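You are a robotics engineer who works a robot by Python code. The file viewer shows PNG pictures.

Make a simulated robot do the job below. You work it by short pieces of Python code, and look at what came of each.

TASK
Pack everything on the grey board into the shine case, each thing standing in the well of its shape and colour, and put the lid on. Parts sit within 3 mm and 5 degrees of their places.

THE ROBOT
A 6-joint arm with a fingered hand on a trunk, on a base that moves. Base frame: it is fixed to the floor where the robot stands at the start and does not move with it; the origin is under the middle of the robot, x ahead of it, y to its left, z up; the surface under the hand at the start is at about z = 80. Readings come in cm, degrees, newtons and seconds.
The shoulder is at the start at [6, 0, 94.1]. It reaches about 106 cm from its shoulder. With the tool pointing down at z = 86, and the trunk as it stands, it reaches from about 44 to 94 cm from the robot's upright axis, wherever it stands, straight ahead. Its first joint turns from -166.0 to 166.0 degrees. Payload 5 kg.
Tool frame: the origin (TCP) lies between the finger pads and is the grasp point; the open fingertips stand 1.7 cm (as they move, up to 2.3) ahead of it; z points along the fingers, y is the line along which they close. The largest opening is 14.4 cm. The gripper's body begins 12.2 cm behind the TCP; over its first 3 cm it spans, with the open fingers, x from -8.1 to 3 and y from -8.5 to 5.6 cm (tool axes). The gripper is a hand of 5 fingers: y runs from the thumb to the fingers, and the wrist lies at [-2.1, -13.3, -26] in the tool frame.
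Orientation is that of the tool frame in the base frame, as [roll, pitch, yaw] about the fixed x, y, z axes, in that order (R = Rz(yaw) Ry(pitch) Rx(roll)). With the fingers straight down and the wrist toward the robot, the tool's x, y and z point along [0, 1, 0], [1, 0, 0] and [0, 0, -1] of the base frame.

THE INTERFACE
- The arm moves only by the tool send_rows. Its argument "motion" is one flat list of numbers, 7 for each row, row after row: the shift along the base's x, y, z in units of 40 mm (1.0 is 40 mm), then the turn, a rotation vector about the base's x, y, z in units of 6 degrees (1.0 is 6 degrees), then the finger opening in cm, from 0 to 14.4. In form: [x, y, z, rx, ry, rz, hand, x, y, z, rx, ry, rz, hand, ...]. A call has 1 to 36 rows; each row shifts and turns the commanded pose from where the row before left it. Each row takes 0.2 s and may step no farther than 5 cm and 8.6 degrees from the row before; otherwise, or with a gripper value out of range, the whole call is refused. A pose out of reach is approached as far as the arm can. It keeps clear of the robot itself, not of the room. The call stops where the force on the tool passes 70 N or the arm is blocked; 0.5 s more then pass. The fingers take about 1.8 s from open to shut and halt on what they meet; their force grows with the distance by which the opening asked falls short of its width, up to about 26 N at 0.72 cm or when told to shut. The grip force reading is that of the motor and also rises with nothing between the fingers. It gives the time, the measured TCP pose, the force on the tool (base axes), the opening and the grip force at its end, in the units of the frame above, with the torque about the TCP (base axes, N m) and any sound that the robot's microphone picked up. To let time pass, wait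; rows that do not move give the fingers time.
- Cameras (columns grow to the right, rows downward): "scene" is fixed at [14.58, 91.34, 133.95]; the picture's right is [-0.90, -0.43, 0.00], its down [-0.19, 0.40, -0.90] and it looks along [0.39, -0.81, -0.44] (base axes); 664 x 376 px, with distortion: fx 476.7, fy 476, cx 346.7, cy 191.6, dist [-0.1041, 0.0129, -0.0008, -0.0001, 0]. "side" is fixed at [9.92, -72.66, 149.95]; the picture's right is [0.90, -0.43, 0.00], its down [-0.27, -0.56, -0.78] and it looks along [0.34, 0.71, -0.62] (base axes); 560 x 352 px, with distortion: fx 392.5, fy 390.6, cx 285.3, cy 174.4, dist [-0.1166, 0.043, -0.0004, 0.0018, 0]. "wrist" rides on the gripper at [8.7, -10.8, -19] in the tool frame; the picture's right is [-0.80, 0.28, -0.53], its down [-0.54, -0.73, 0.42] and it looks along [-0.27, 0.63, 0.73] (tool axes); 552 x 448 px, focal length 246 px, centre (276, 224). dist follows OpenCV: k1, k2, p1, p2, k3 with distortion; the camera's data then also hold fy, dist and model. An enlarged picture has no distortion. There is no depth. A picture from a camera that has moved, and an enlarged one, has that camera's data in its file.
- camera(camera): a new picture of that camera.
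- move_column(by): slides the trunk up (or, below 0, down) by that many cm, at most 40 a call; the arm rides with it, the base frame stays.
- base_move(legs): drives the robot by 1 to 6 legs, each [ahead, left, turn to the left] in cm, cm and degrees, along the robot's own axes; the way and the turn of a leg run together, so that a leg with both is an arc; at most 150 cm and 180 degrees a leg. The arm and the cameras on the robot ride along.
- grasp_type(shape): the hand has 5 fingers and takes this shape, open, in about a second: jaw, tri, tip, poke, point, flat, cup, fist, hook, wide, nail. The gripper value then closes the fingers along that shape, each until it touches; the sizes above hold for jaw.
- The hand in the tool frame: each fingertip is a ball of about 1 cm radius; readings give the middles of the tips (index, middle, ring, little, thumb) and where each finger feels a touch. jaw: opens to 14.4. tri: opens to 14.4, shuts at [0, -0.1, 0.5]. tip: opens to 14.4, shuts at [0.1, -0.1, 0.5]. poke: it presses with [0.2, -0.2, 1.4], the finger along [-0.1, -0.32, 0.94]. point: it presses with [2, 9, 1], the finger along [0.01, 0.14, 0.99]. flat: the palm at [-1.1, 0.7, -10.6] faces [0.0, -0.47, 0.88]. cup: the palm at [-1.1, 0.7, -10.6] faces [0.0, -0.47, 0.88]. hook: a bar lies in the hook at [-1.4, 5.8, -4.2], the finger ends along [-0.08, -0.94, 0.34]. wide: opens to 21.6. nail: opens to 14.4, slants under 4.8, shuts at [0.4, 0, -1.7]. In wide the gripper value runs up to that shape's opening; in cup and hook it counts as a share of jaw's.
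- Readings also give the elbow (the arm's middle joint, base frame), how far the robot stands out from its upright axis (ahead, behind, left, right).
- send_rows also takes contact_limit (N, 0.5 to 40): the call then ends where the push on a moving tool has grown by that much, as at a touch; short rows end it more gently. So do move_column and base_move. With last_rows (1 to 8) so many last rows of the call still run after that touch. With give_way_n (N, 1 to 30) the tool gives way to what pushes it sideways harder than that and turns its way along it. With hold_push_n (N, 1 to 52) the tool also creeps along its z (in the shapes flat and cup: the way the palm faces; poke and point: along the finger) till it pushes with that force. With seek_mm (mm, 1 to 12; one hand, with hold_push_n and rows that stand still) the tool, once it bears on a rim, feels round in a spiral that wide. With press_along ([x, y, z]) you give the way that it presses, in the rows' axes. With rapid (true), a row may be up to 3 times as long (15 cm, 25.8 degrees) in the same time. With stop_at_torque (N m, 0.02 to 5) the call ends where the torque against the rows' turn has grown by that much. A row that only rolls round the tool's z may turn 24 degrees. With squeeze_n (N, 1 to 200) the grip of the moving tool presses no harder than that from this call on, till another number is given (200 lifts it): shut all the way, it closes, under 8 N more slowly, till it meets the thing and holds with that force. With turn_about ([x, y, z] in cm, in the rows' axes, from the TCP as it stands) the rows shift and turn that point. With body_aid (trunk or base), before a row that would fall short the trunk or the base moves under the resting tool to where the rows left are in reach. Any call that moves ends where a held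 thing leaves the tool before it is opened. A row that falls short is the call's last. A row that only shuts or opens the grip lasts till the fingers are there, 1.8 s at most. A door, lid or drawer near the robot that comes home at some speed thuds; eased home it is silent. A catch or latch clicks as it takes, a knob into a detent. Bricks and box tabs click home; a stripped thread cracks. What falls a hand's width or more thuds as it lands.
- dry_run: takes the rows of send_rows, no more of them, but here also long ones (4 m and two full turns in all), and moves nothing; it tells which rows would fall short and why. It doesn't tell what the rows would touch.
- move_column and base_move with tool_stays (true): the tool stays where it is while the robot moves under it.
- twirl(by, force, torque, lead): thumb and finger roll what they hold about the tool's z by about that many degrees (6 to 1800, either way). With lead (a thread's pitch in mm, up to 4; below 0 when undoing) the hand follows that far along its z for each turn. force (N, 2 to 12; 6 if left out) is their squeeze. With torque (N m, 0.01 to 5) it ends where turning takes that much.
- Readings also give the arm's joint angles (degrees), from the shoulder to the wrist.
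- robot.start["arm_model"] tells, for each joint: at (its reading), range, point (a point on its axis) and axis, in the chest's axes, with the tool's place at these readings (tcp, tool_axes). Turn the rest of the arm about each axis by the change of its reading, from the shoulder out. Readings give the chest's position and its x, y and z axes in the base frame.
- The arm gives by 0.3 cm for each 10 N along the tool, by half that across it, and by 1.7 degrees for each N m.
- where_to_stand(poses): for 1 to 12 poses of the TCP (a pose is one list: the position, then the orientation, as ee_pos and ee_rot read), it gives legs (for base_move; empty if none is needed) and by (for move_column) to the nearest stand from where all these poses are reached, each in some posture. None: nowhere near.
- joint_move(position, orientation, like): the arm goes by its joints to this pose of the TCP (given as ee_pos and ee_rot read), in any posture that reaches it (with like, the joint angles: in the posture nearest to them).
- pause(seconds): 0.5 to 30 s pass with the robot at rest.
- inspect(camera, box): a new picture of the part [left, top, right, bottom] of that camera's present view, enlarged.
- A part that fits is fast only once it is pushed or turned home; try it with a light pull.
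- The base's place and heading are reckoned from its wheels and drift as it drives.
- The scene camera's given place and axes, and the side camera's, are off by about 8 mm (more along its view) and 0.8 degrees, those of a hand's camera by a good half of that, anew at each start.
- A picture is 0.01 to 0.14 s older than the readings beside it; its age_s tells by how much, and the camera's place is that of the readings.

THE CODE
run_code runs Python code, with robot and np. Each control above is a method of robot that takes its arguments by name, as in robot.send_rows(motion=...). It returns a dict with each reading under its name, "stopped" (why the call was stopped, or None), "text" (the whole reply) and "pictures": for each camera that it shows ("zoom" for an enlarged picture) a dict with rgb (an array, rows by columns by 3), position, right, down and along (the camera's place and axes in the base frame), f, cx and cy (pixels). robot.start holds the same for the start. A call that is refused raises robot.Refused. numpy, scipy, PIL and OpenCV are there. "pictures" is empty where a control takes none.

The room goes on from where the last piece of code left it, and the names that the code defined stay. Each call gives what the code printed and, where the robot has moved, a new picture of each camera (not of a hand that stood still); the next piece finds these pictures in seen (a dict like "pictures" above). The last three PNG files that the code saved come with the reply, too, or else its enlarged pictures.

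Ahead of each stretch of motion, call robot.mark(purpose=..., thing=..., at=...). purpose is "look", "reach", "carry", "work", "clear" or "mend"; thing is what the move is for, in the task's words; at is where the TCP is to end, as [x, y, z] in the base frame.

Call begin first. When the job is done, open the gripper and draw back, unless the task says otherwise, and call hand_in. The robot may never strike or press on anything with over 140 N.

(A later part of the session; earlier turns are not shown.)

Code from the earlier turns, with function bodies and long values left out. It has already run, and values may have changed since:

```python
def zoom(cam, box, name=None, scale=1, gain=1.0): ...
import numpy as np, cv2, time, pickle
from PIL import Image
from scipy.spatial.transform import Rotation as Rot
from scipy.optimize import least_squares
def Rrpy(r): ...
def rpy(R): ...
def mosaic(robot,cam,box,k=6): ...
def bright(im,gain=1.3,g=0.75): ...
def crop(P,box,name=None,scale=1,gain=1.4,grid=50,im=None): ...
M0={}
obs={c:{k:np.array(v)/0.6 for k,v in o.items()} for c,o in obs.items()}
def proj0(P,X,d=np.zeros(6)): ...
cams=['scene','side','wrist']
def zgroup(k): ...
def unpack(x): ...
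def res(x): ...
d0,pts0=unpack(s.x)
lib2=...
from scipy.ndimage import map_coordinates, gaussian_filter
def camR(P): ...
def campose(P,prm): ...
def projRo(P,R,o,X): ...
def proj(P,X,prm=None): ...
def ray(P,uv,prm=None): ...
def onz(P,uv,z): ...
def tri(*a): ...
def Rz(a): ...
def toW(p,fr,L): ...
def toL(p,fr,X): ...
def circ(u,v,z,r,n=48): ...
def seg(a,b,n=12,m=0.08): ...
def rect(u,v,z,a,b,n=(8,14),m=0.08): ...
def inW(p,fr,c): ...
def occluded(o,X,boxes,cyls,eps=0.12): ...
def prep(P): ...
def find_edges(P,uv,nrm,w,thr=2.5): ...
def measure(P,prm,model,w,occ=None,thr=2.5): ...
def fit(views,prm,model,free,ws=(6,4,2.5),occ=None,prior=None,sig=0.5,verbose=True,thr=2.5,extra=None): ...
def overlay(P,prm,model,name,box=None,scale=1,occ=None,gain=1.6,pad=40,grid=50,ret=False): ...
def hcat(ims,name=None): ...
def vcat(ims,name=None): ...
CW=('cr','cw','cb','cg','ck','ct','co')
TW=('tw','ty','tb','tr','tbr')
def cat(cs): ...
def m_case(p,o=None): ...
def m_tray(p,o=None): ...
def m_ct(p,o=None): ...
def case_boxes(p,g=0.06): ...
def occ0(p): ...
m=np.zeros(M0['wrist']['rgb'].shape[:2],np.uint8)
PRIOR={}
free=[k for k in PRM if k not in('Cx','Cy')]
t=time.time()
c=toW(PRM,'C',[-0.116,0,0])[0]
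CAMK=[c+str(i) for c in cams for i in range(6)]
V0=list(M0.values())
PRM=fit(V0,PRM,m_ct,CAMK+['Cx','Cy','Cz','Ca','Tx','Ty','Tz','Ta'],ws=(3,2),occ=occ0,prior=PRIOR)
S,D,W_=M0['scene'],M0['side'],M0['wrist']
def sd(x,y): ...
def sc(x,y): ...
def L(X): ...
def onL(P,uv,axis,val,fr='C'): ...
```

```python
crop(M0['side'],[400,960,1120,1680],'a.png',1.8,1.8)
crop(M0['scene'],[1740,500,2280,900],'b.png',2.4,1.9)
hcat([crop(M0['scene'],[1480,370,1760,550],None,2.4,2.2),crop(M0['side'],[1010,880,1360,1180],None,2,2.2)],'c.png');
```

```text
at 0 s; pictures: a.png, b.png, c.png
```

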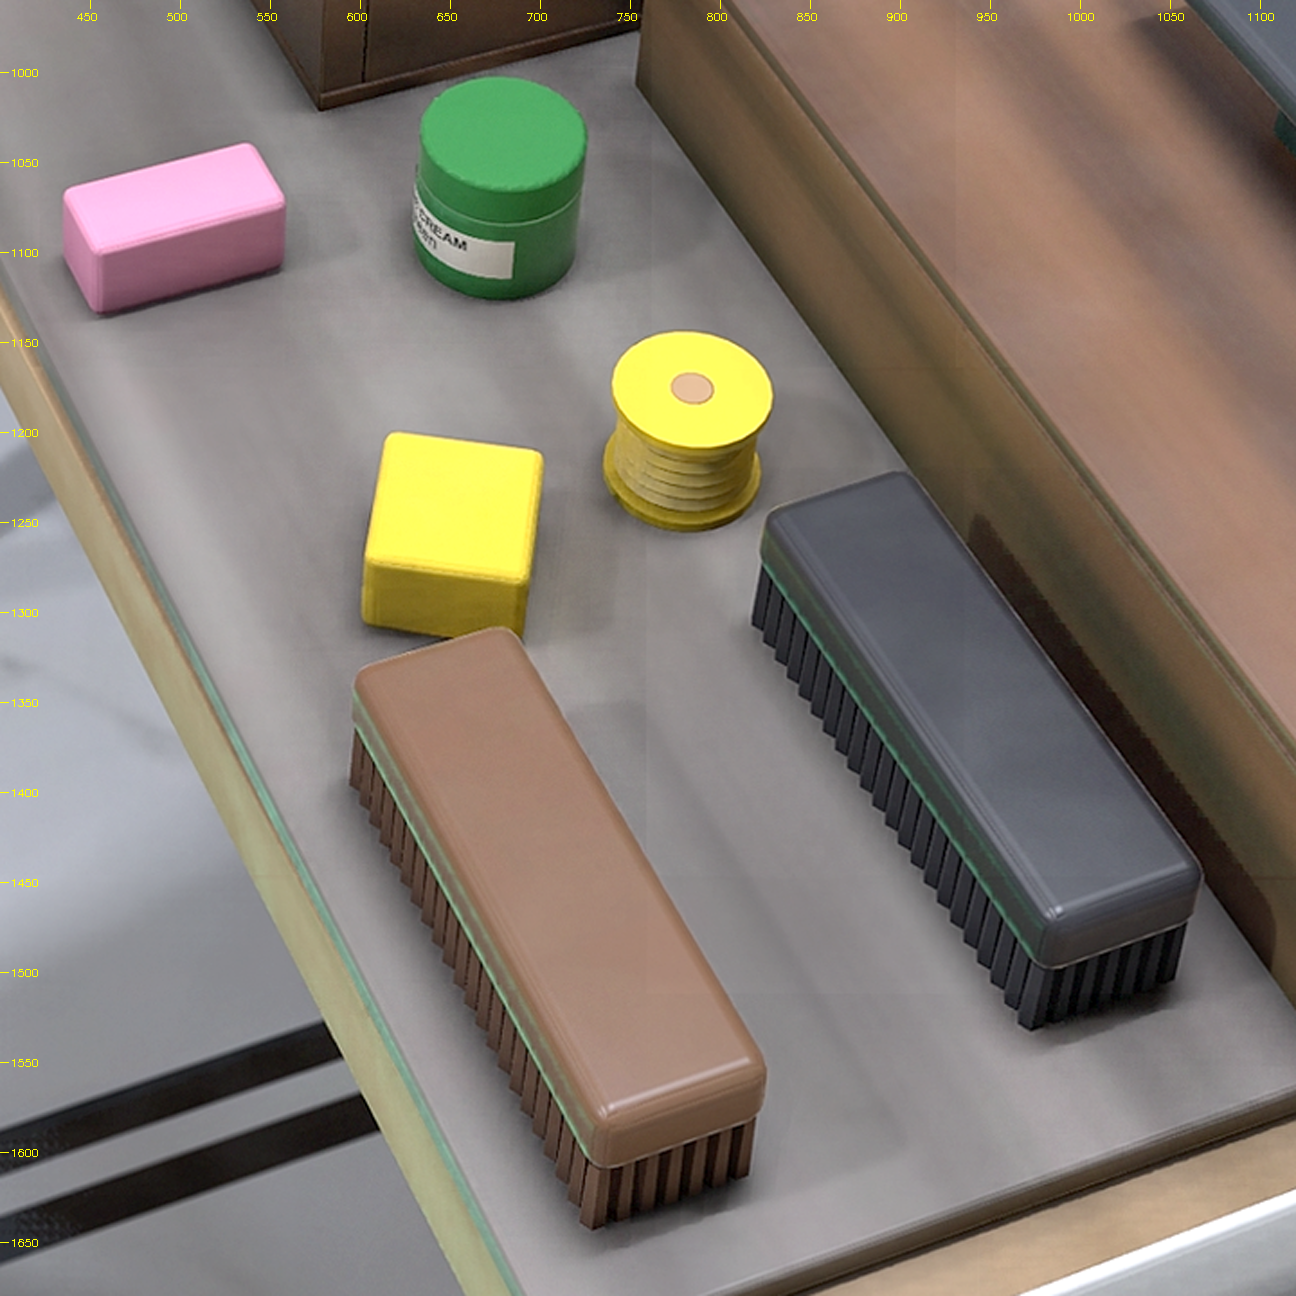

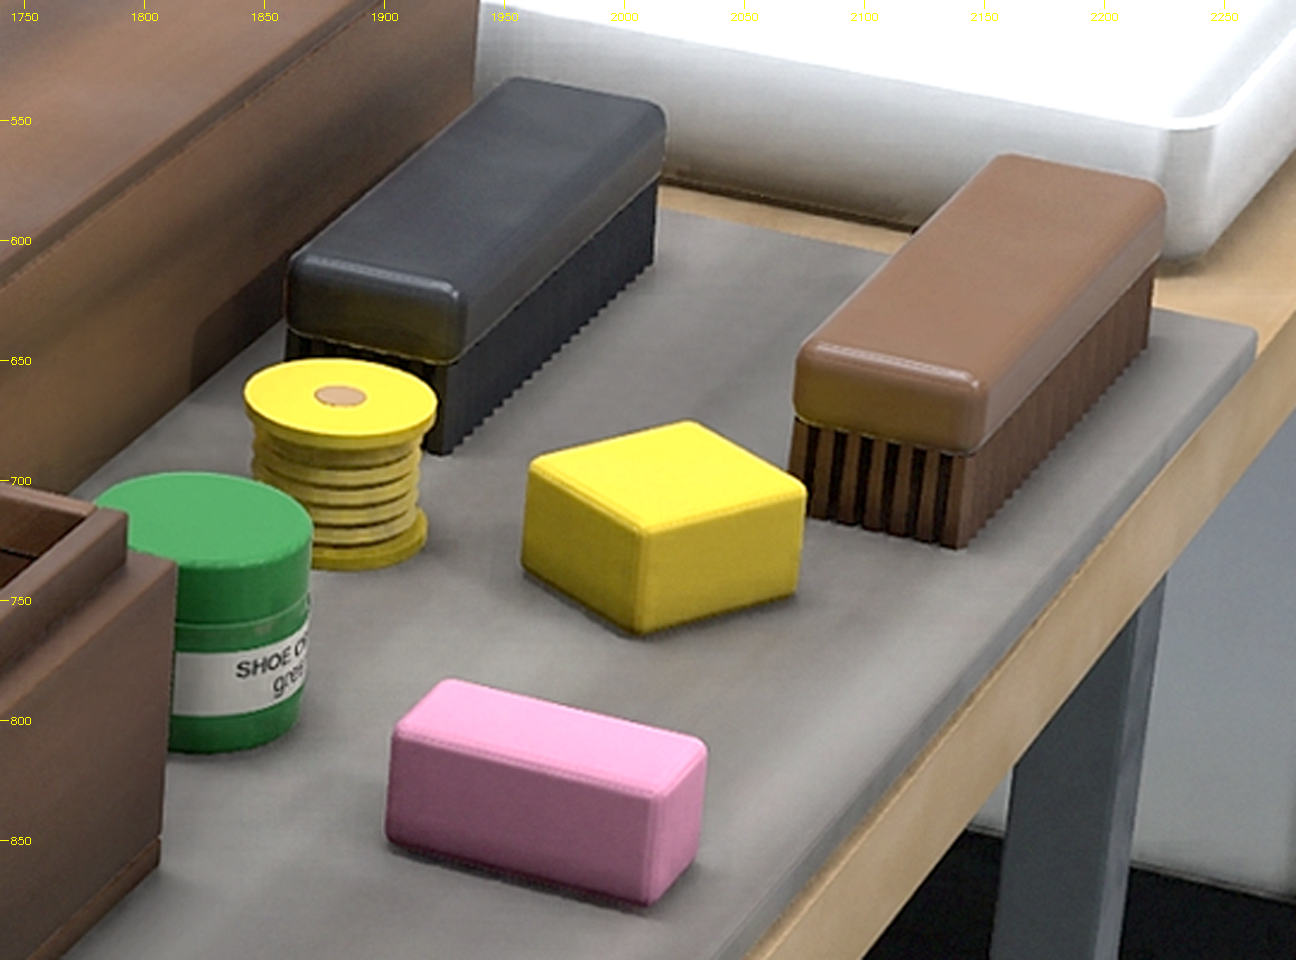

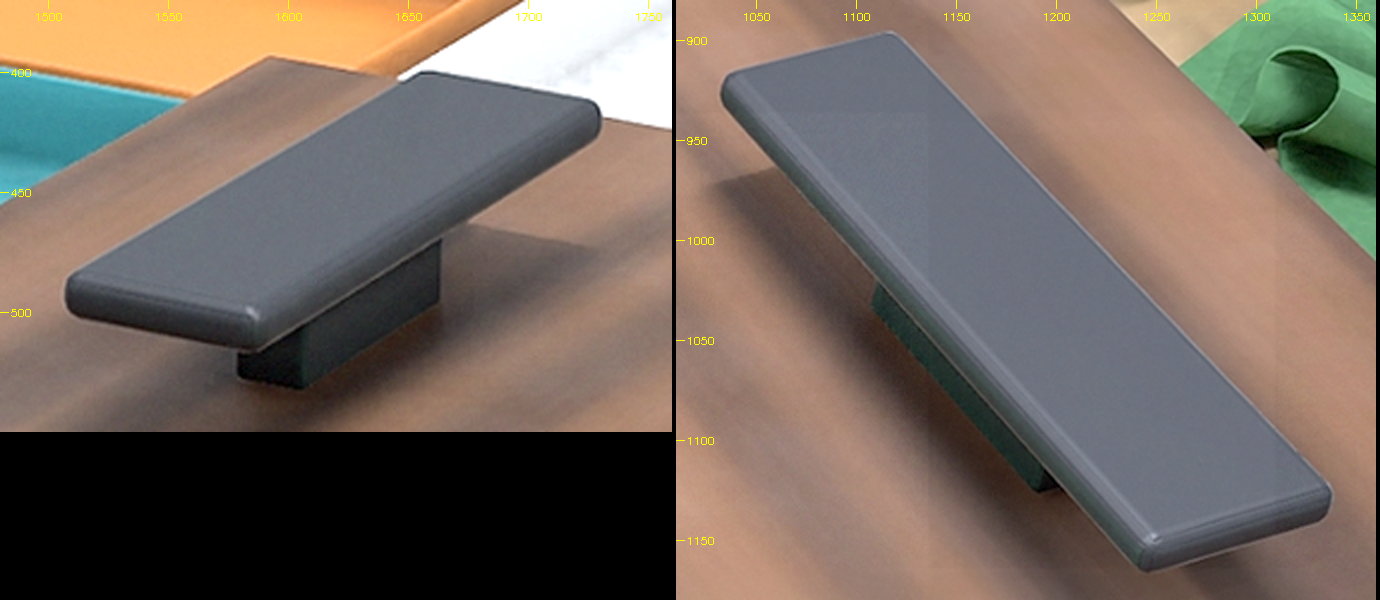

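```python
lib3=r'''
def measure(P,prm,model,w,occ=None,thr=2.5):
    R,o=campose(P,prm); X,T=model(prm,o)
    valid=np.linalg.norm(T,axis=1)>0.5
    uv=projRo(P,R,o,X); t=projRo(P,R,o,X+0.01*T)-uv; t/=np.linalg.norm(t,axis=1)[:,None]+1e-12
    n=np.stack([t[:,1],-t[:,0]],1)
    front=((X-o)@R[:,2])>2
    uv=np.where(front[:,None],uv,-100)
    off,ok,st=find_edges(P,uv,n,w,thr); ok&=valid
    if occ is not None: ok&=~occluded(o,X,*occ(prm))
    if 'mask' in P:
        ui=np.clip(uv.astype(int),0,np.array(P['mask'].shape[::-1])-1); ok&=~P['mask'][ui[:,1],ui[:,0]]
    return dict(idx=np.where(ok)[0],e=(uv+off[:,None]*n)[ok],n=n[ok],off=off[ok])
def overlay(P,prm,model,name=None,box=None,scale=None,occ=None,gain=1.6,pad=25,grid=50,size=420):
    R,o=campose(P,prm); X,T=model(prm,o)
    X=X[np.linalg.norm(T,axis=1)>0.5]; uva=projRo(P,R,o,X)
    if occ is not None: X=X[~occluded(o,X,*occ(prm))]
    uv=projRo(P,R,o,X); H,W=P['rgb'].shape[:2]
    if box is None: box=[max(0,uva[:,0].min()-pad),max(0,uva[:,1].min()-pad),min(W,uva[:,0].max()+pad),min(H,uva[:,1].max()+pad)]
    box=[int(b) for b in box]
    if box[2]-box[0]<8 or box[3]-box[1]<8: return np.zeros((10,10,3),np.uint8)
    if scale is None: scale=min(4,size/max(box[2]-box[0],box[3]-box[1]))
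    c=crop(P,box,None,scale,gain,grid)
    for u in uv:
        q=((u-np.array(box[:2]))*scale-0.5)*16
        if np.all(np.abs(q)<1e5): cv2.circle(c,(int(q[0]),int(q[1])),18,(0,255,0),-1,cv2.LINE_AA,4)
    if name: Image.fromarray(c).save(name)
    return c
def cat(cs): return np.vstack([c[0] for c in cs]),np.vstack([c[1] for c in cs])
def _sil(X,T,out,o,b):
    n=np.cross(T,X-o); n/=np.linalg.norm(n,axis=1)[:,None]+1e-12
    n*=np.sign((n*out).sum(1))[:,None]
    return X+b*n
def cylsil(o,r,z0,z1,b=0.08,top=True,bot=True,side=True,fulltop=False,n=36,ns=8):
    # local frame, axis z
    cs=[]; d=np.hypot(o[0],o[1]); a0=np.arctan2(o[1],o[0]); al=np.arccos(min(0.999,r/max(d,1e-6)))
    if side:
        for s in(1,-1):
            q=r*np.array([np.cos(a0+s*al),np.sin(a0+s*al)])
            cs.append(seg([q[0],q[1],z0],[q[0],q[1],z1],ns,0.12))
    for z,on,sg in((z1,top,1),(z0,bot,-1)):
        if not on: continue
        X,T=circ(0,0,z-sg*b,r-b,n); rad=np.c_[X[:,:2]/(r-b),np.zeros(n)]
        fs=((o-X)*rad).sum(1)>0; ft=(o[2]-z)*sg>0
        X=_sil(X,T,rad+np.array([0,0,sg]),o,b)
        v=(fs!=ft)|(fulltop and sg==1)
        cs.append((X,T*v[:,None]))
    return cat(cs)
def boxsil(o,a,bb,z0,z1,b=0.2,n=(8,8,4),bot=True):
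    h=np.array([a,bb,(z1-z0)/2])-b; c=np.array([0,0,(z0+z1)/2]); cs=[]
    for ax in range(3):
        i,j=[k for k in range(3) if k!=ax]
        for si in(1,-1):
            for sj in(1,-1):
                p=c.copy(); p[i]+=si*h[i]; p[j]+=sj*h[j]; e=np.zeros(3); e[ax]=h[ax]
                X,T=seg(p-e,p+e,n[ax],0.06); out=np.zeros(3); out[i]=si; out[j]=sj
                v=((o[i]-p[i])*si>0)!=((o[j]-p[j])*sj>0)
                if not bot and j==2 and sj==-1: v=False
                cs.append((_sil(X,T,out,o,b),T*v))
    return cat(cs)
def shape_sil(kind,p,o):
    g=lambda s:p[kind+'.'+s]
    if kind=='jar': return cylsil(o,g('r'),0,g('h'),0.1)
    if kind=='bottle': return cat([cylsil(o,g('r'),0,g('h1'),0.1,top=False,ns=14),cylsil(o,g('rc'),g('h1')+0.6,g('h'),0.1,bot=False)])
    if kind=='spool': return cat([cylsil(o,g('r'),g('h')-0.25,g('h'),0.01,side=False,fulltop=True,bot=False),cylsil(o,g('r'),0,0.25,0.01,side=False,top=False),circ(0,0,g('h')+0.02,g('rh'),16)])
    if kind=='dauber': return cat([cylsil(o,g('r'),g('h0'),g('h1'),0.05,bot=False,top=False,ns=4),cylsil(o,g('rk'),g('hk')-0.3,g('hk'),0.02,bot=False,top=False,ns=2),cylsil(o,g('rt'),g('hk'),g('h'),0.02,bot=False,side=False,fulltop=True,n=20)])
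    if kind in('eraser','sponge'): return boxsil(o,g('a'),g('b'),0,g('h'),0.2)
    if kind=='brush': return boxsil(o,g('a'),g('b'),g('h0'),g('h'),0.35,n=(8,20,3),bot=False)
    if kind=='lid':
        X,T=boxsil(o-np.array([p['lid.hu'],p['lid.hv'],0]),g('ha'),g('hb'),g('h1'),g('h2'),0.25,n=(8,16,2))
        return cat([boxsil(o,g('a'),g('b'),0,g('h'),0.05,n=(20,30,8)),(X+np.array([p['lid.hu'],p['lid.hv'],0]),T)])
    if kind=='fin': return boxsil(o,g('a'),g('b'),0,g('h'),0.25,n=(3,16,6),bot=False)
KIND=dict(jr='jar',jw='jar',jb='jar',jg='jar',jk='jar',bo='bottle',bt='bottle',sw='spool',sb='spool',sy='spool',dr='dauber',db='dauber',eg='eraser',ep='eraser',ey='sponge',Bb='brush',Bk='brush',Ld='lid')
def objR(p,k):
    return Rot.from_rotvec(np.radians([p.get(k+':tx',0),p.get(k+':ty',0),0])).as_matrix()@Rz(p.get(k+':a',0))
def objO(p,k): return np.array([p[k+':x'],p[k+':y'],p[k+':z'] if (k+':z') in p else p['zb']])
def m_obj(k):
    def m(p,o):
        R=objR(p,k); c=objO(p,k); X,T=shape_sil(KIND[k],p,(o-c)@R); return X@R.T+c,T@R.T
    return m
def m_objs(ks): return lambda p,o: cat([m_obj(k)(p,o) for k in ks])
def solids(p,skip=(),sh=0.06):
    B=[];C=[]
    for k,kind in KIND.items():
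        if k in skip or (k+':x') not in p: continue
        g=lambda s:p[kind+'.'+s]; c=objO(p,k)
        if kind in('jar','spool'): C.append((c[0],c[1],c[2],c[2]+g('h')-sh,g('r')-sh))
        elif kind=='bottle': C+=[(c[0],c[1],c[2],c[2]+g('h1')-sh,g('r')-sh),(c[0],c[1],c[2],c[2]+g('h')-sh,g('rc')-sh)]
        elif kind=='dauber': C+=[(c[0],c[1],c[2],c[2]+g('h1')-sh,g('r')-sh),(c[0],c[1],c[2],c[2]+g('hk')-sh,g('rk')-0.15)]
        else: B.append((c,p[k+':a'],(-g('a')+sh*3,-g('b')+sh*3,0.1),(g('a')-sh*3,g('b')-sh*3,g('h')-sh*3)))
    return B,C
'''
open('lib3.py','w').write(lib3); exec(lib3)
def case_boxes(p,g=0.06):
    org=np.array([p['Cx'],p['Cy'],p['Cz']]);a=p['Ca']; ia,ib=9.0-g,14.55-g; h=5.2+g
    B=[(org,a,(ia,-15.05,-1.6),(9.5+g,15.05,h)),(org,a,(-9.5-g,-15.05,-1.6),(-ia,15.05,h)),(org,a,(-9.5,ib,-1.6),(9.5,15.05+g,h)),(org,a,(-9.5,-15.05-g,-1.6),(9.5,-ib,h))]
    B+=[(org,a,(ia,-15.7,-1.6),(10.2+g,15.7,4.25)),(org,a,(-10.2-g,-15.7,-1.6),(-ia,15.7,4.25)),(org,a,(-10.2,ib,-1.6),(10.2,15.7+g,4.25)),(org,a,(-10.2,-15.7-g,-1.6),(10.2,-ib,4.25))]
    B+=[(org,a,(8.4-g,-8.3,2.9),(9,14.6,3.6+g)),(org,a,(-9,-8.3,2.9),(-8.4+g,14.6,3.6+g)),(org,a,(8.3-g,-8.3,2.9),(9,-7.8,5.3)),(org,a,(-9,-8.3,2.9),(-8.3+g,-7.8,5.3))]
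    return B
def occ1(p):
    B,C=solids(p); B+=case_boxes(p); B.append((np.array([p['Tx'],p['Ty'],p['Tz']]),p['Ta'],(-0.7,-3.7,0),(0.7,3.7,3.0)))
    return B,C
PRM['zb']=PRM['Cz']-1.58
PRM.update({'jar.r':1.9,'jar.h':3.8,'bottle.r':1.5,'bottle.h1':7.4,'bottle.rc':1.15,'bottle.h':9.8,'spool.r':1.7,'spool.h':2.85,'spool.rh':0.46,
 'dauber.r':1.4,'dauber.h0':1.3,'dauber.h1':2.1,'dauber.rk':0.92,'dauber.hk':4.0,'dauber.rt':0.65,'dauber.h':4.35,'eraser.a':1.1,'eraser.b':2.4,'eraser.h':2.2,'sponge.a':1.7,'sponge.b':1.9,'sponge.h':2.2,
 'brush.a':1.8,'brush.b':5.9,'brush.h0':1.8,'brush.h':3.4})
def s2(x,y): return (400+x/1.8,960+y/1.8)
def c2(x,y): return (1740+x/2.4,500+y/2.4)
def c3(x,y): return (800+x/1.7,1160+y/1.7)
for k in ('jr','jw','jb','jg','jk','bo','bt','sw','sb','sy','dr','db'):
    X,e=tri(*[(M0[c],obs[c][k]) for c in cams if k in obs[c]]); PRM[k+':x'],PRM[k+':y']=X[:2]; print(k,X,X[2]-PRM['zb'],e)
def rect_init(k,P,cs,z):
    Q=np.array([onz(P,c,z) for c in cs]); c=Q.mean(0); e1=(Q[1]-Q[0]+Q[2]-Q[3])/2; e2=(Q[3]-Q[0]+Q[2]-Q[1])/2
    e=e1 if np.linalg.norm(e1)>np.linalg.norm(e2) else e2
    a=(np.degrees(np.arctan2(e[1],e[0]))-90+90)%180-90
    PRM[k+':x'],PRM[k+':y'],PRM[k+':a']=c[0],c[1],a; print(k,c,np.linalg.norm(e1),np.linalg.norm(e2),a)
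print(tri((D,s2(175,197)),(S,c2(550,735))),tri((D,s2(454,508)),(S,c2(667,475))),tri((D,s2(550,860)),(S,c2(988,265))))
zb=PRM['zb']
rect_init('ep',D,[s2(62,190),s2(250,140),s2(288,203),s2(99,253)],zb+2.2)
rect_init('ey',D,[s2(386,430),s2(546,450),s2(528,585),s2(361,562)],zb+2.2)
rect_init('Bb',D,[s2(352,672),s2(508,622),s2(770,1062),s2(598,1125)],zb+3.3)
rect_init('Bk',D,[s2(760,515),s2(906,466),s2(1205,868),s2(1050,922)],zb+3.3)
rect_init('eg',S,[c3(918,502),c3(1033,545),c3(866,725),c3(745,677)],zb+2.2)
```

```text
jr [56.99 40.87 85.3 ] 3.8688049114134486 [0.082, 0.082]
jw [73.75  7.12 85.23] 3.7967588213007843 [0.055, 0.057, 0.007]
jb [51.17 46.32 85.2 ] 3.764079845010116 [0.059, 0.059]
jg [ 49.23 -12.55  85.1 ] 3.6640585197638558 [0.033, 0.016, 0.034]
jk [50.31 29.8  85.17] 3.7377467237255644 [0.082, 0.108, 0.05]
bo [44.68 46.25 91.24] 9.806327778787491 [0.032, 0.032]
bt [71.73 -0.24 91.2 ] 9.765781556837865 [0.075, 0.026, 0.071]
sw [44.21 28.43 84.26] 2.8294248753556417 [0.014, 0.014]
sb [45.49 34.49 84.29] 2.8588713208228143 [0.01, 0.01]
sy [ 49.45 -20.91  84.22] 2.792399188728325 [0.014, 0.01, 0.019]
dr [51.19 41.2  85.76] 4.326941931324868 [0.08, 0.08]
db [70.95 -5.66 85.71] 4.275565405632349 [0.096, 0.049, 0.13]
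(array([41.88, -9.82, 83.68]), [0.02, 0.02]) (array([ 43.15, -21.34,  83.65]), [0.055, 0.055]) (array([ 39.72, -31.28,  84.84]), [0.036, 0.036])
ep [41.9  -9.76 83.63] 4.859916824374847 2.3559794367008853 85.82105908067896
ey [ 43.15 -21.3   83.63] 3.6224807679729003 4.00497285498661 -35.836643569219575
Bb [ 39.76 -31.19  84.73] 3.641464362823359 11.626087672815428 -4.438576650956463
Bk [ 49.97 -31.06  84.73] 3.6248363959781082 11.574013971586758 -3.2168163537865553
eg [44.65 39.67 83.63] 2.2028747505127626 4.850127456248047 -4.707700849344008
at 0 s; pictures: none, as the robot has not moved
```

```python
cv2.fillPoly(m,[np.int32(np.array([(1010,520),(1030,440),(1290,250),(1513,250),(1513,600),(1140,600)])/0.6)],1); M0['wrist']['mask']=m>0
def fitgroup(ks,shape,views=V0,ws=(7,4,2.5),ang=False,extra=[]):
    global PRM
    free=[k+s for k in ks for s in((':x',':y',':a') if ang else (':x',':y'))]+shape+extra
    PRM=fit(views,PRM,m_objs(ks),free,ws=ws,occ=lambda p:occ_skip(p,ks),thr=2.0)
    print({k:round(PRM[k],3) for k in free})
def occ_skip(p,ks):
    B,C=solids(p,sh=0.12); B+=case_boxes(p); return B,C
fitgroup(['jr','jw','jb','jg','jk'],['jar.r','jar.h'],extra=['zb'])
fitgroup(['bo','bt'],['bottle.r','bottle.rc','bottle.h'])
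fitgroup(['sw','sb','sy'],['spool.r','spool.h','spool.rh'])
fitgroup(['dr','db'],['dauber.r','dauber.rk','dauber.rt','dauber.h'])
fitgroup(['eg','ep'],['eraser.a','eraser.b','eraser.h'],ang=True)
fitgroup(['ey'],['sponge.a','sponge.b','sponge.h'],ang=True)
fitgroup(['Bb','Bk'],['brush.a','brush.b','brush.h','brush.h0'],ang=True)
ks=['jr','jw','jb','jg','jk','bo','bt','sw','sb','sy','dr','db','eg','ep','ey','Bb','Bk']
oc=lambda p:occ_skip(p,[])
overlay(S,PRM,m_objs(ks),'a.png',box=[800,1160,1620,1820],scale=1.5,occ=oc)
overlay(D,PRM,m_objs(ks),'b.png',box=[400,620,1120,1680],scale=1.3,occ=oc)
overlay(W_,PRM,m_objs(ks),'c.png',box=[1350,800,2400,2270],scale=1,occ=oc);
```

```text
fit: [('scene', 176, 0.5), ('side', 181, 0.26), ('wrist', 123, 0.41)]
{'jr:x': 57.058, 'jr:y': 40.995, 'jw:x': 73.838, 'jw:y': 7.073, 'jb:x': 51.211, 'jb:y': 46.429, 'jg:x': 49.261, 'jg:y': -12.518, 'jk:x': 50.375, 'jk:y': 29.823, 'jar.r': 1.987, 'jar.h': 3.746, 'zb': 81.447}
fit: [('scene', 122, 0.4), ('side', 117, 0.48), ('wrist', 50, 0.26)]
{'bo:x': 44.668, 'bo:y': 46.253, 'bt:x': 71.809, 'bt:y': -0.28, 'bottle.r': 1.589, 'bottle.rc': 1.288, 'bottle.h': 9.74}
fit: [('scene', 176, 0.31), ('side', 177, 0.27), ('wrist', 87, 0.27)]
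{'sw:x': 44.2, 'sw:y': 28.438, 'sb:x': 45.52, 'sb:y': 34.424, 'sy:x': 49.437, 'sy:y': -20.927, 'spool.r': 1.795, 'spool.h': 2.769, 'spool.rh': 0.492}
fit: [('scene', 37, 0.29), ('side', 49, 0.47), ('wrist', 25, 0.23)]
{'dr:x': 51.206, 'dr:y': 41.327, 'db:x': 71.041, 'db:y': -5.753, 'dauber.r': 1.495, 'dauber.rk': 0.978, 'dauber.rt': 0.697, 'dauber.h': 4.378}
fit: [('scene', 57, 0.45), ('side', 65, 0.46), ('wrist', 24, 0.21)]
{'eg:x': 44.625, 'eg:y': 39.796, 'eg:a': -4.223, 'ep:x': 41.887, 'ep:y': -9.793, 'ep:a': 85.334, 'eraser.a': 1.17, 'eraser.b': 2.471, 'eraser.h': 2.321}
fit: [('scene', 34, 0.29), ('side', 35, 0.47), ('wrist', 20, 0.17)]
{'ey:x': 43.157, 'ey:y': -21.309, 'ey:a': -35.516, 'sponge.a': 1.777, 'sponge.b': 1.947, 'sponge.h': 2.347}
fit: [('scene', 59, 0.45), ('side', 59, 0.09), ('wrist', 30, 0.13)]
{'Bb:x': 39.723, 'Bb:y': -31.243, 'Bb:a': -4.636, 'Bk:x': 49.95, 'Bk:y': -31.165, 'Bk:a': -3.76, 'brush.a': 1.821, 'brush.b': 5.848, 'brush.h': 3.582, 'brush.h0': -19.901}
at 0 s; pictures: a.png, b.png, c.png
```

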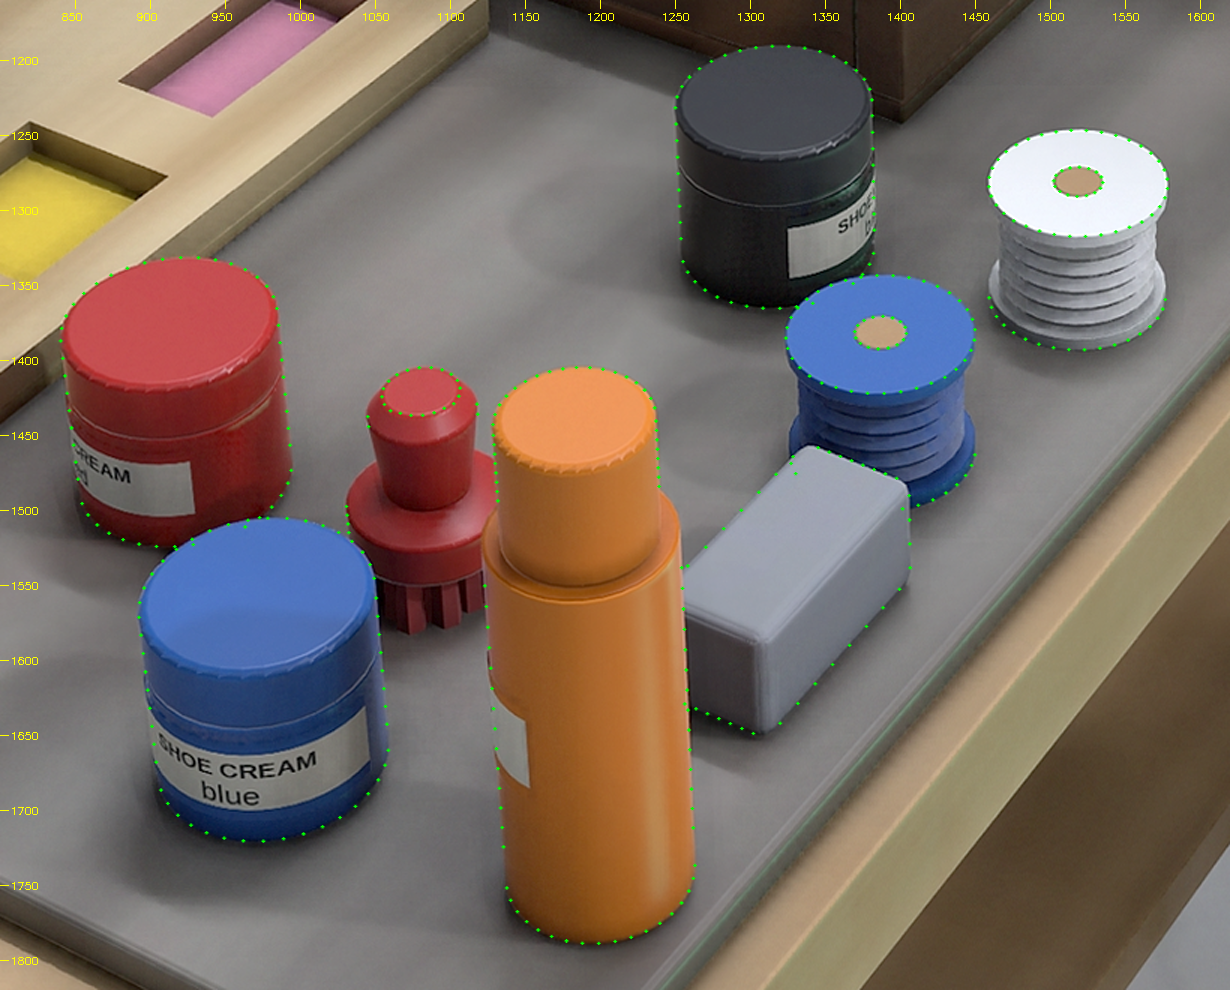

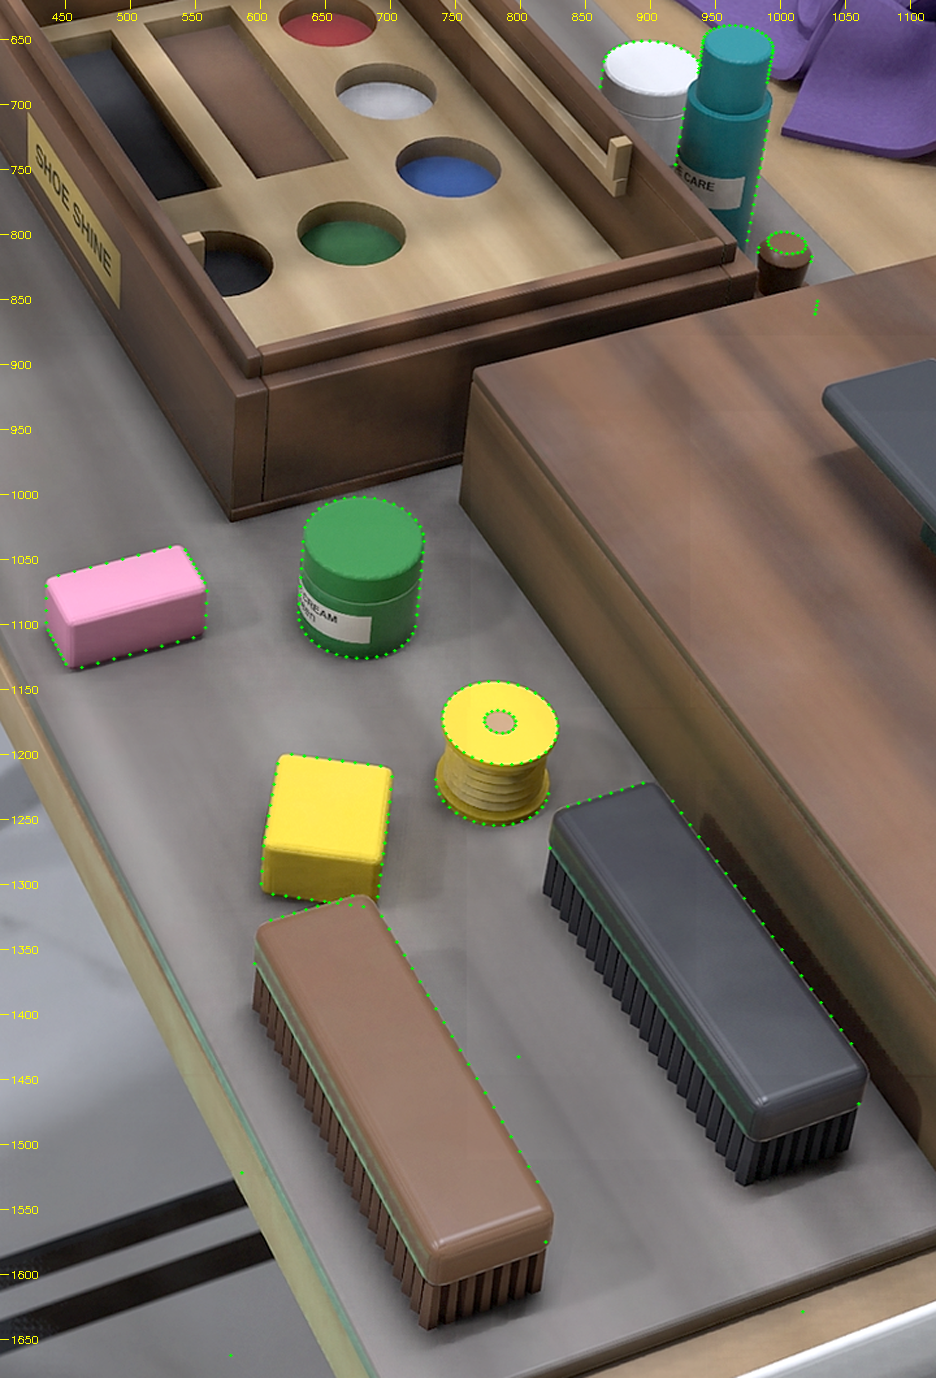

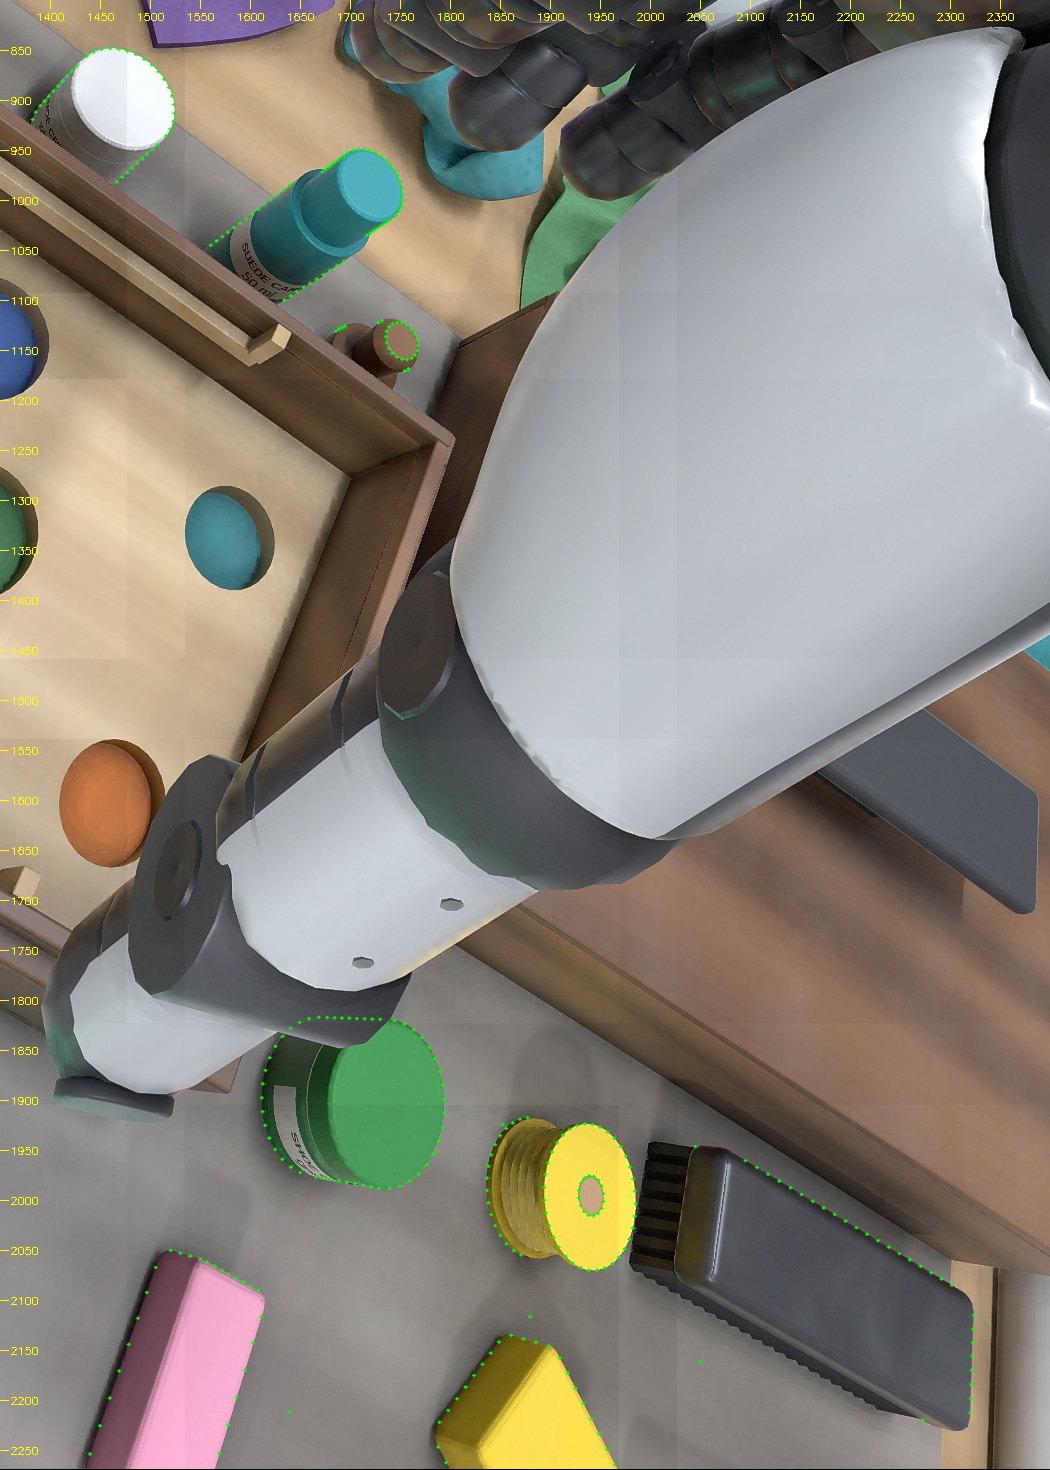

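```python
PRM['zb']=PRM['Cz']-1.6
PRM.update({'jar.r':1.99,'jar.h':3.8,'bottle.r':1.595,'bottle.rc':1.29,'bottle.h':9.8,'spool.r':1.795,'spool.h':2.8,'dauber.h':4.4,'brush.h0':1.8,'brush.h':3.6,'brush.a':1.85,'brush.b':5.9})
fitgroup(['jr','jw','jb','jg','jk'],['jar.r','jar.h'],ws=(3,2))
fitgroup(['bo','bt'],['bottle.r','bottle.rc','bottle.h'],ws=(3,2))
fitgroup(['eg','ep'],['eraser.a','eraser.b','eraser.h'],ang=True,ws=(3,2))
fitgroup(['ey'],['sponge.a','sponge.b','sponge.h'],ang=True,ws=(3,2))
fitgroup(['Bb','Bk'],['brush.a','brush.b','brush.h'],ang=True,ws=(4,3,2))
Q=np.array([tri(*[(M0[c],obs[c][k]) for c in cams if k in obs[c]])[0] for k in('L_mm','L_mp','L_pp','L_pm')]); print(Q, Q.mean(0))
h1=tri((S,(1480+257/2.4,370+313/2.4)),(D,(1010+(724-676)/2,880+75/2))); h2=tri((S,(1480+598/2.4,370+103/2.4)),(D,(1010+(1150-676)/2,880+542/2))); h3=tri((S,(1480+70/2.4,370+275/2.4)),(D,(1010+(893-676)/2,880+33/2)))
print(h1,h2,h3)
PRM.update({'Ld:x':Q[:,0].mean(),'Ld:y':Q[:,1].mean(),'Ld:a':-4.5,'lid.a':10.2,'lid.b':15.65,'lid.h':Q[:,2].mean()-PRM['zb'],'lid.ha':2.2,'lid.hb':6.5,'lid.h2':h1[0][2]-PRM['zb'],'lid.h1':h1[0][2]-PRM['zb']-0.9,'lid.hu':0,'lid.hv':0})
free=['Ld:x','Ld:y','Ld:a','lid.a','lid.b','lid.h','lid.ha','lid.hb','lid.h1','lid.h2']
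PRM=fit(V0,PRM,m_obj('Ld'),free,ws=(10,6,3,2),occ=lambda p:(solids(p,skip=['Ld'])[0]+case_boxes(p),solids(p)[1]),thr=2)
print({k:round(PRM[k],3) for k in free})
PRM.update({'fin.a':0.6,'fin.b':3.5,'fin.h':3.0})
def m_fin(p,o):
    X,T=shape_sil('fin',p,toL(p,'T',o)[0]); return inW(p,'T',(X,T))
free=['fin.a','fin.b','fin.h']
PRM=fit(V0,PRM,m_fin,free,ws=(10,6,3,2)); print({k:round(PRM[k],3) for k in free})
hcat([overlay(S,PRM,m_obj('Ld'),size=700),overlay(D,PRM,m_obj('Ld'),size=800)],'a.png')
hcat([overlay(P,PRM,m_fin) for P in V0],'b.png')
hcat([overlay(P,PRM,m_objs(['Bb','Bk']),size=700) for P in V0[:2]],'c.png')
for k in KIND: print(k, L(objO(PRM,k)), PRM.get(k+':a'))
print('tray bottom',onL(S,(1125,1185),0,-8.877,'T'), 'tray well depth', onL(S,(821,1265),0,-5.5+1.91,'T'))
```

```text
fit: [('scene', 168, 0.49), ('side', 178, 0.33), ('wrist', 116, 0.49)]
{'jr:x': 57.062, 'jr:y': 40.993, 'jw:x': 73.841, 'jw:y': 7.071, 'jb:x': 51.218, 'jb:y': 46.419, 'jg:x': 49.263, 'jg:y': -12.525, 'jk:x': 50.376, 'jk:y': 29.827, 'jar.r': 1.982, 'jar.h': 3.783}
fit: [('scene', 106, 0.47), ('side', 108, 0.42), ('wrist', 47, 0.26)]
{'bo:x': 44.668, 'bo:y': 46.255, 'bt:x': 71.81, 'bt:y': -0.281, 'bottle.r': 1.588, 'bottle.rc': 1.288, 'bottle.h': 9.775}
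fit: [('scene', 46, 0.46), ('side', 54, 0.25), ('wrist', 22, 0.23)]
{'eg:x': 44.62, 'eg:y': 39.807, 'eg:a': -4.235, 'ep:x': 41.89, 'ep:y': -9.797, 'ep:a': 85.242, 'eraser.a': 1.162, 'eraser.b': 2.468, 'eraser.h': 2.366}
fit: [('scene', 26, 0.27), ('side', 31, 0.27), ('wrist', 17, 0.36)]
{'ey:x': 43.154, 'ey:y': -21.313, 'ey:a': -35.658, 'sponge.a': 1.778, 'sponge.b': 1.938, 'sponge.h': 2.383}
fit: [('scene', 58, 0.35), ('side', 58, 0.15), ('wrist', 28, 0.1)]
{'Bb:x': 39.705, 'Bb:y': -31.246, 'Bb:a': -4.687, 'Bk:x': 49.932, 'Bk:y': -31.165, 'Bk:a': -3.781, 'brush.a': 1.848, 'brush.b': 5.871, 'brush.h': 3.599}
[[ 52.97 -40.2   87.52]
 [ 55.33  -8.93  87.56]
 [ 75.64 -10.65  87.53]
 [ 73.15 -41.76  87.46]] [ 64.27 -25.39  87.52]
(array([ 62.79, -17.89,  90.9 ]), [0.037, 0.037]) (array([ 61.67, -32.44,  90.91]), [0.006, 0.006]) (array([ 66.88, -18.26,  90.89]), [0.024, 0.024])
fit: [('scene', 104, 0.61), ('side', 135, 0.22), ('wrist', 74, 0.18)]
{'Ld:x': 64.278, 'Ld:y': -25.36, 'Ld:a': -4.599, 'lid.a': 10.171, 'lid.b': 15.69, 'lid.h': 6.156, 'lid.ha': 2.03, 'lid.hb': 6.618, 'lid.h1': 8.547, 'lid.h2': 9.622}
fit: [('scene', 30, 0.07), ('side', 31, 0.04), ('wrist', 28, 0.08)]
{'fin.a': 0.577, 'fin.b': 3.475, 'fin.h': 3.38}
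jr [-4.54 32.38 -1.6 ] None
jw [14.9  -0.09 -1.6 ] None
jb [-10.8   37.33  -1.6 ] None
jg [ -8.03 -21.59  -1.6 ] None
jk [-10.31  20.72  -1.6 ] None
bo [-17.31  36.64  -1.6 ] None
bt [13.46 -7.58 -1.6 ] None
sw [-16.36  18.84  -1.6 ] None
sb [-15.52  24.91  -1.6 ] None
sy [ -7.19 -29.95  -1.6 ] None
dr [-10.4   32.25  -1.6 ] None
db [ 13.13 -13.09  -1.6 ] None
eg [-16.85  30.21  -1.6 ] -4.235069119592382
ep [-15.6  -19.46  -1.6 ] 85.24161658259763
ey [-13.42 -30.83  -1.6 ] -35.6579628789079
Bb [-16.06 -41.01  -1.6 ] -4.68749696150135
Bk [ -5.88 -40.11  -1.6 ] -3.7807294555506874
Ld [  7.96 -33.18  -1.6 ] -4.598792171144748
tray bottom [ -8.88 -10.9   -1.18] tray well depth [-3.59 -2.05 -0.89]
at 0 s; pictures: a.png, b.png, c.png
```

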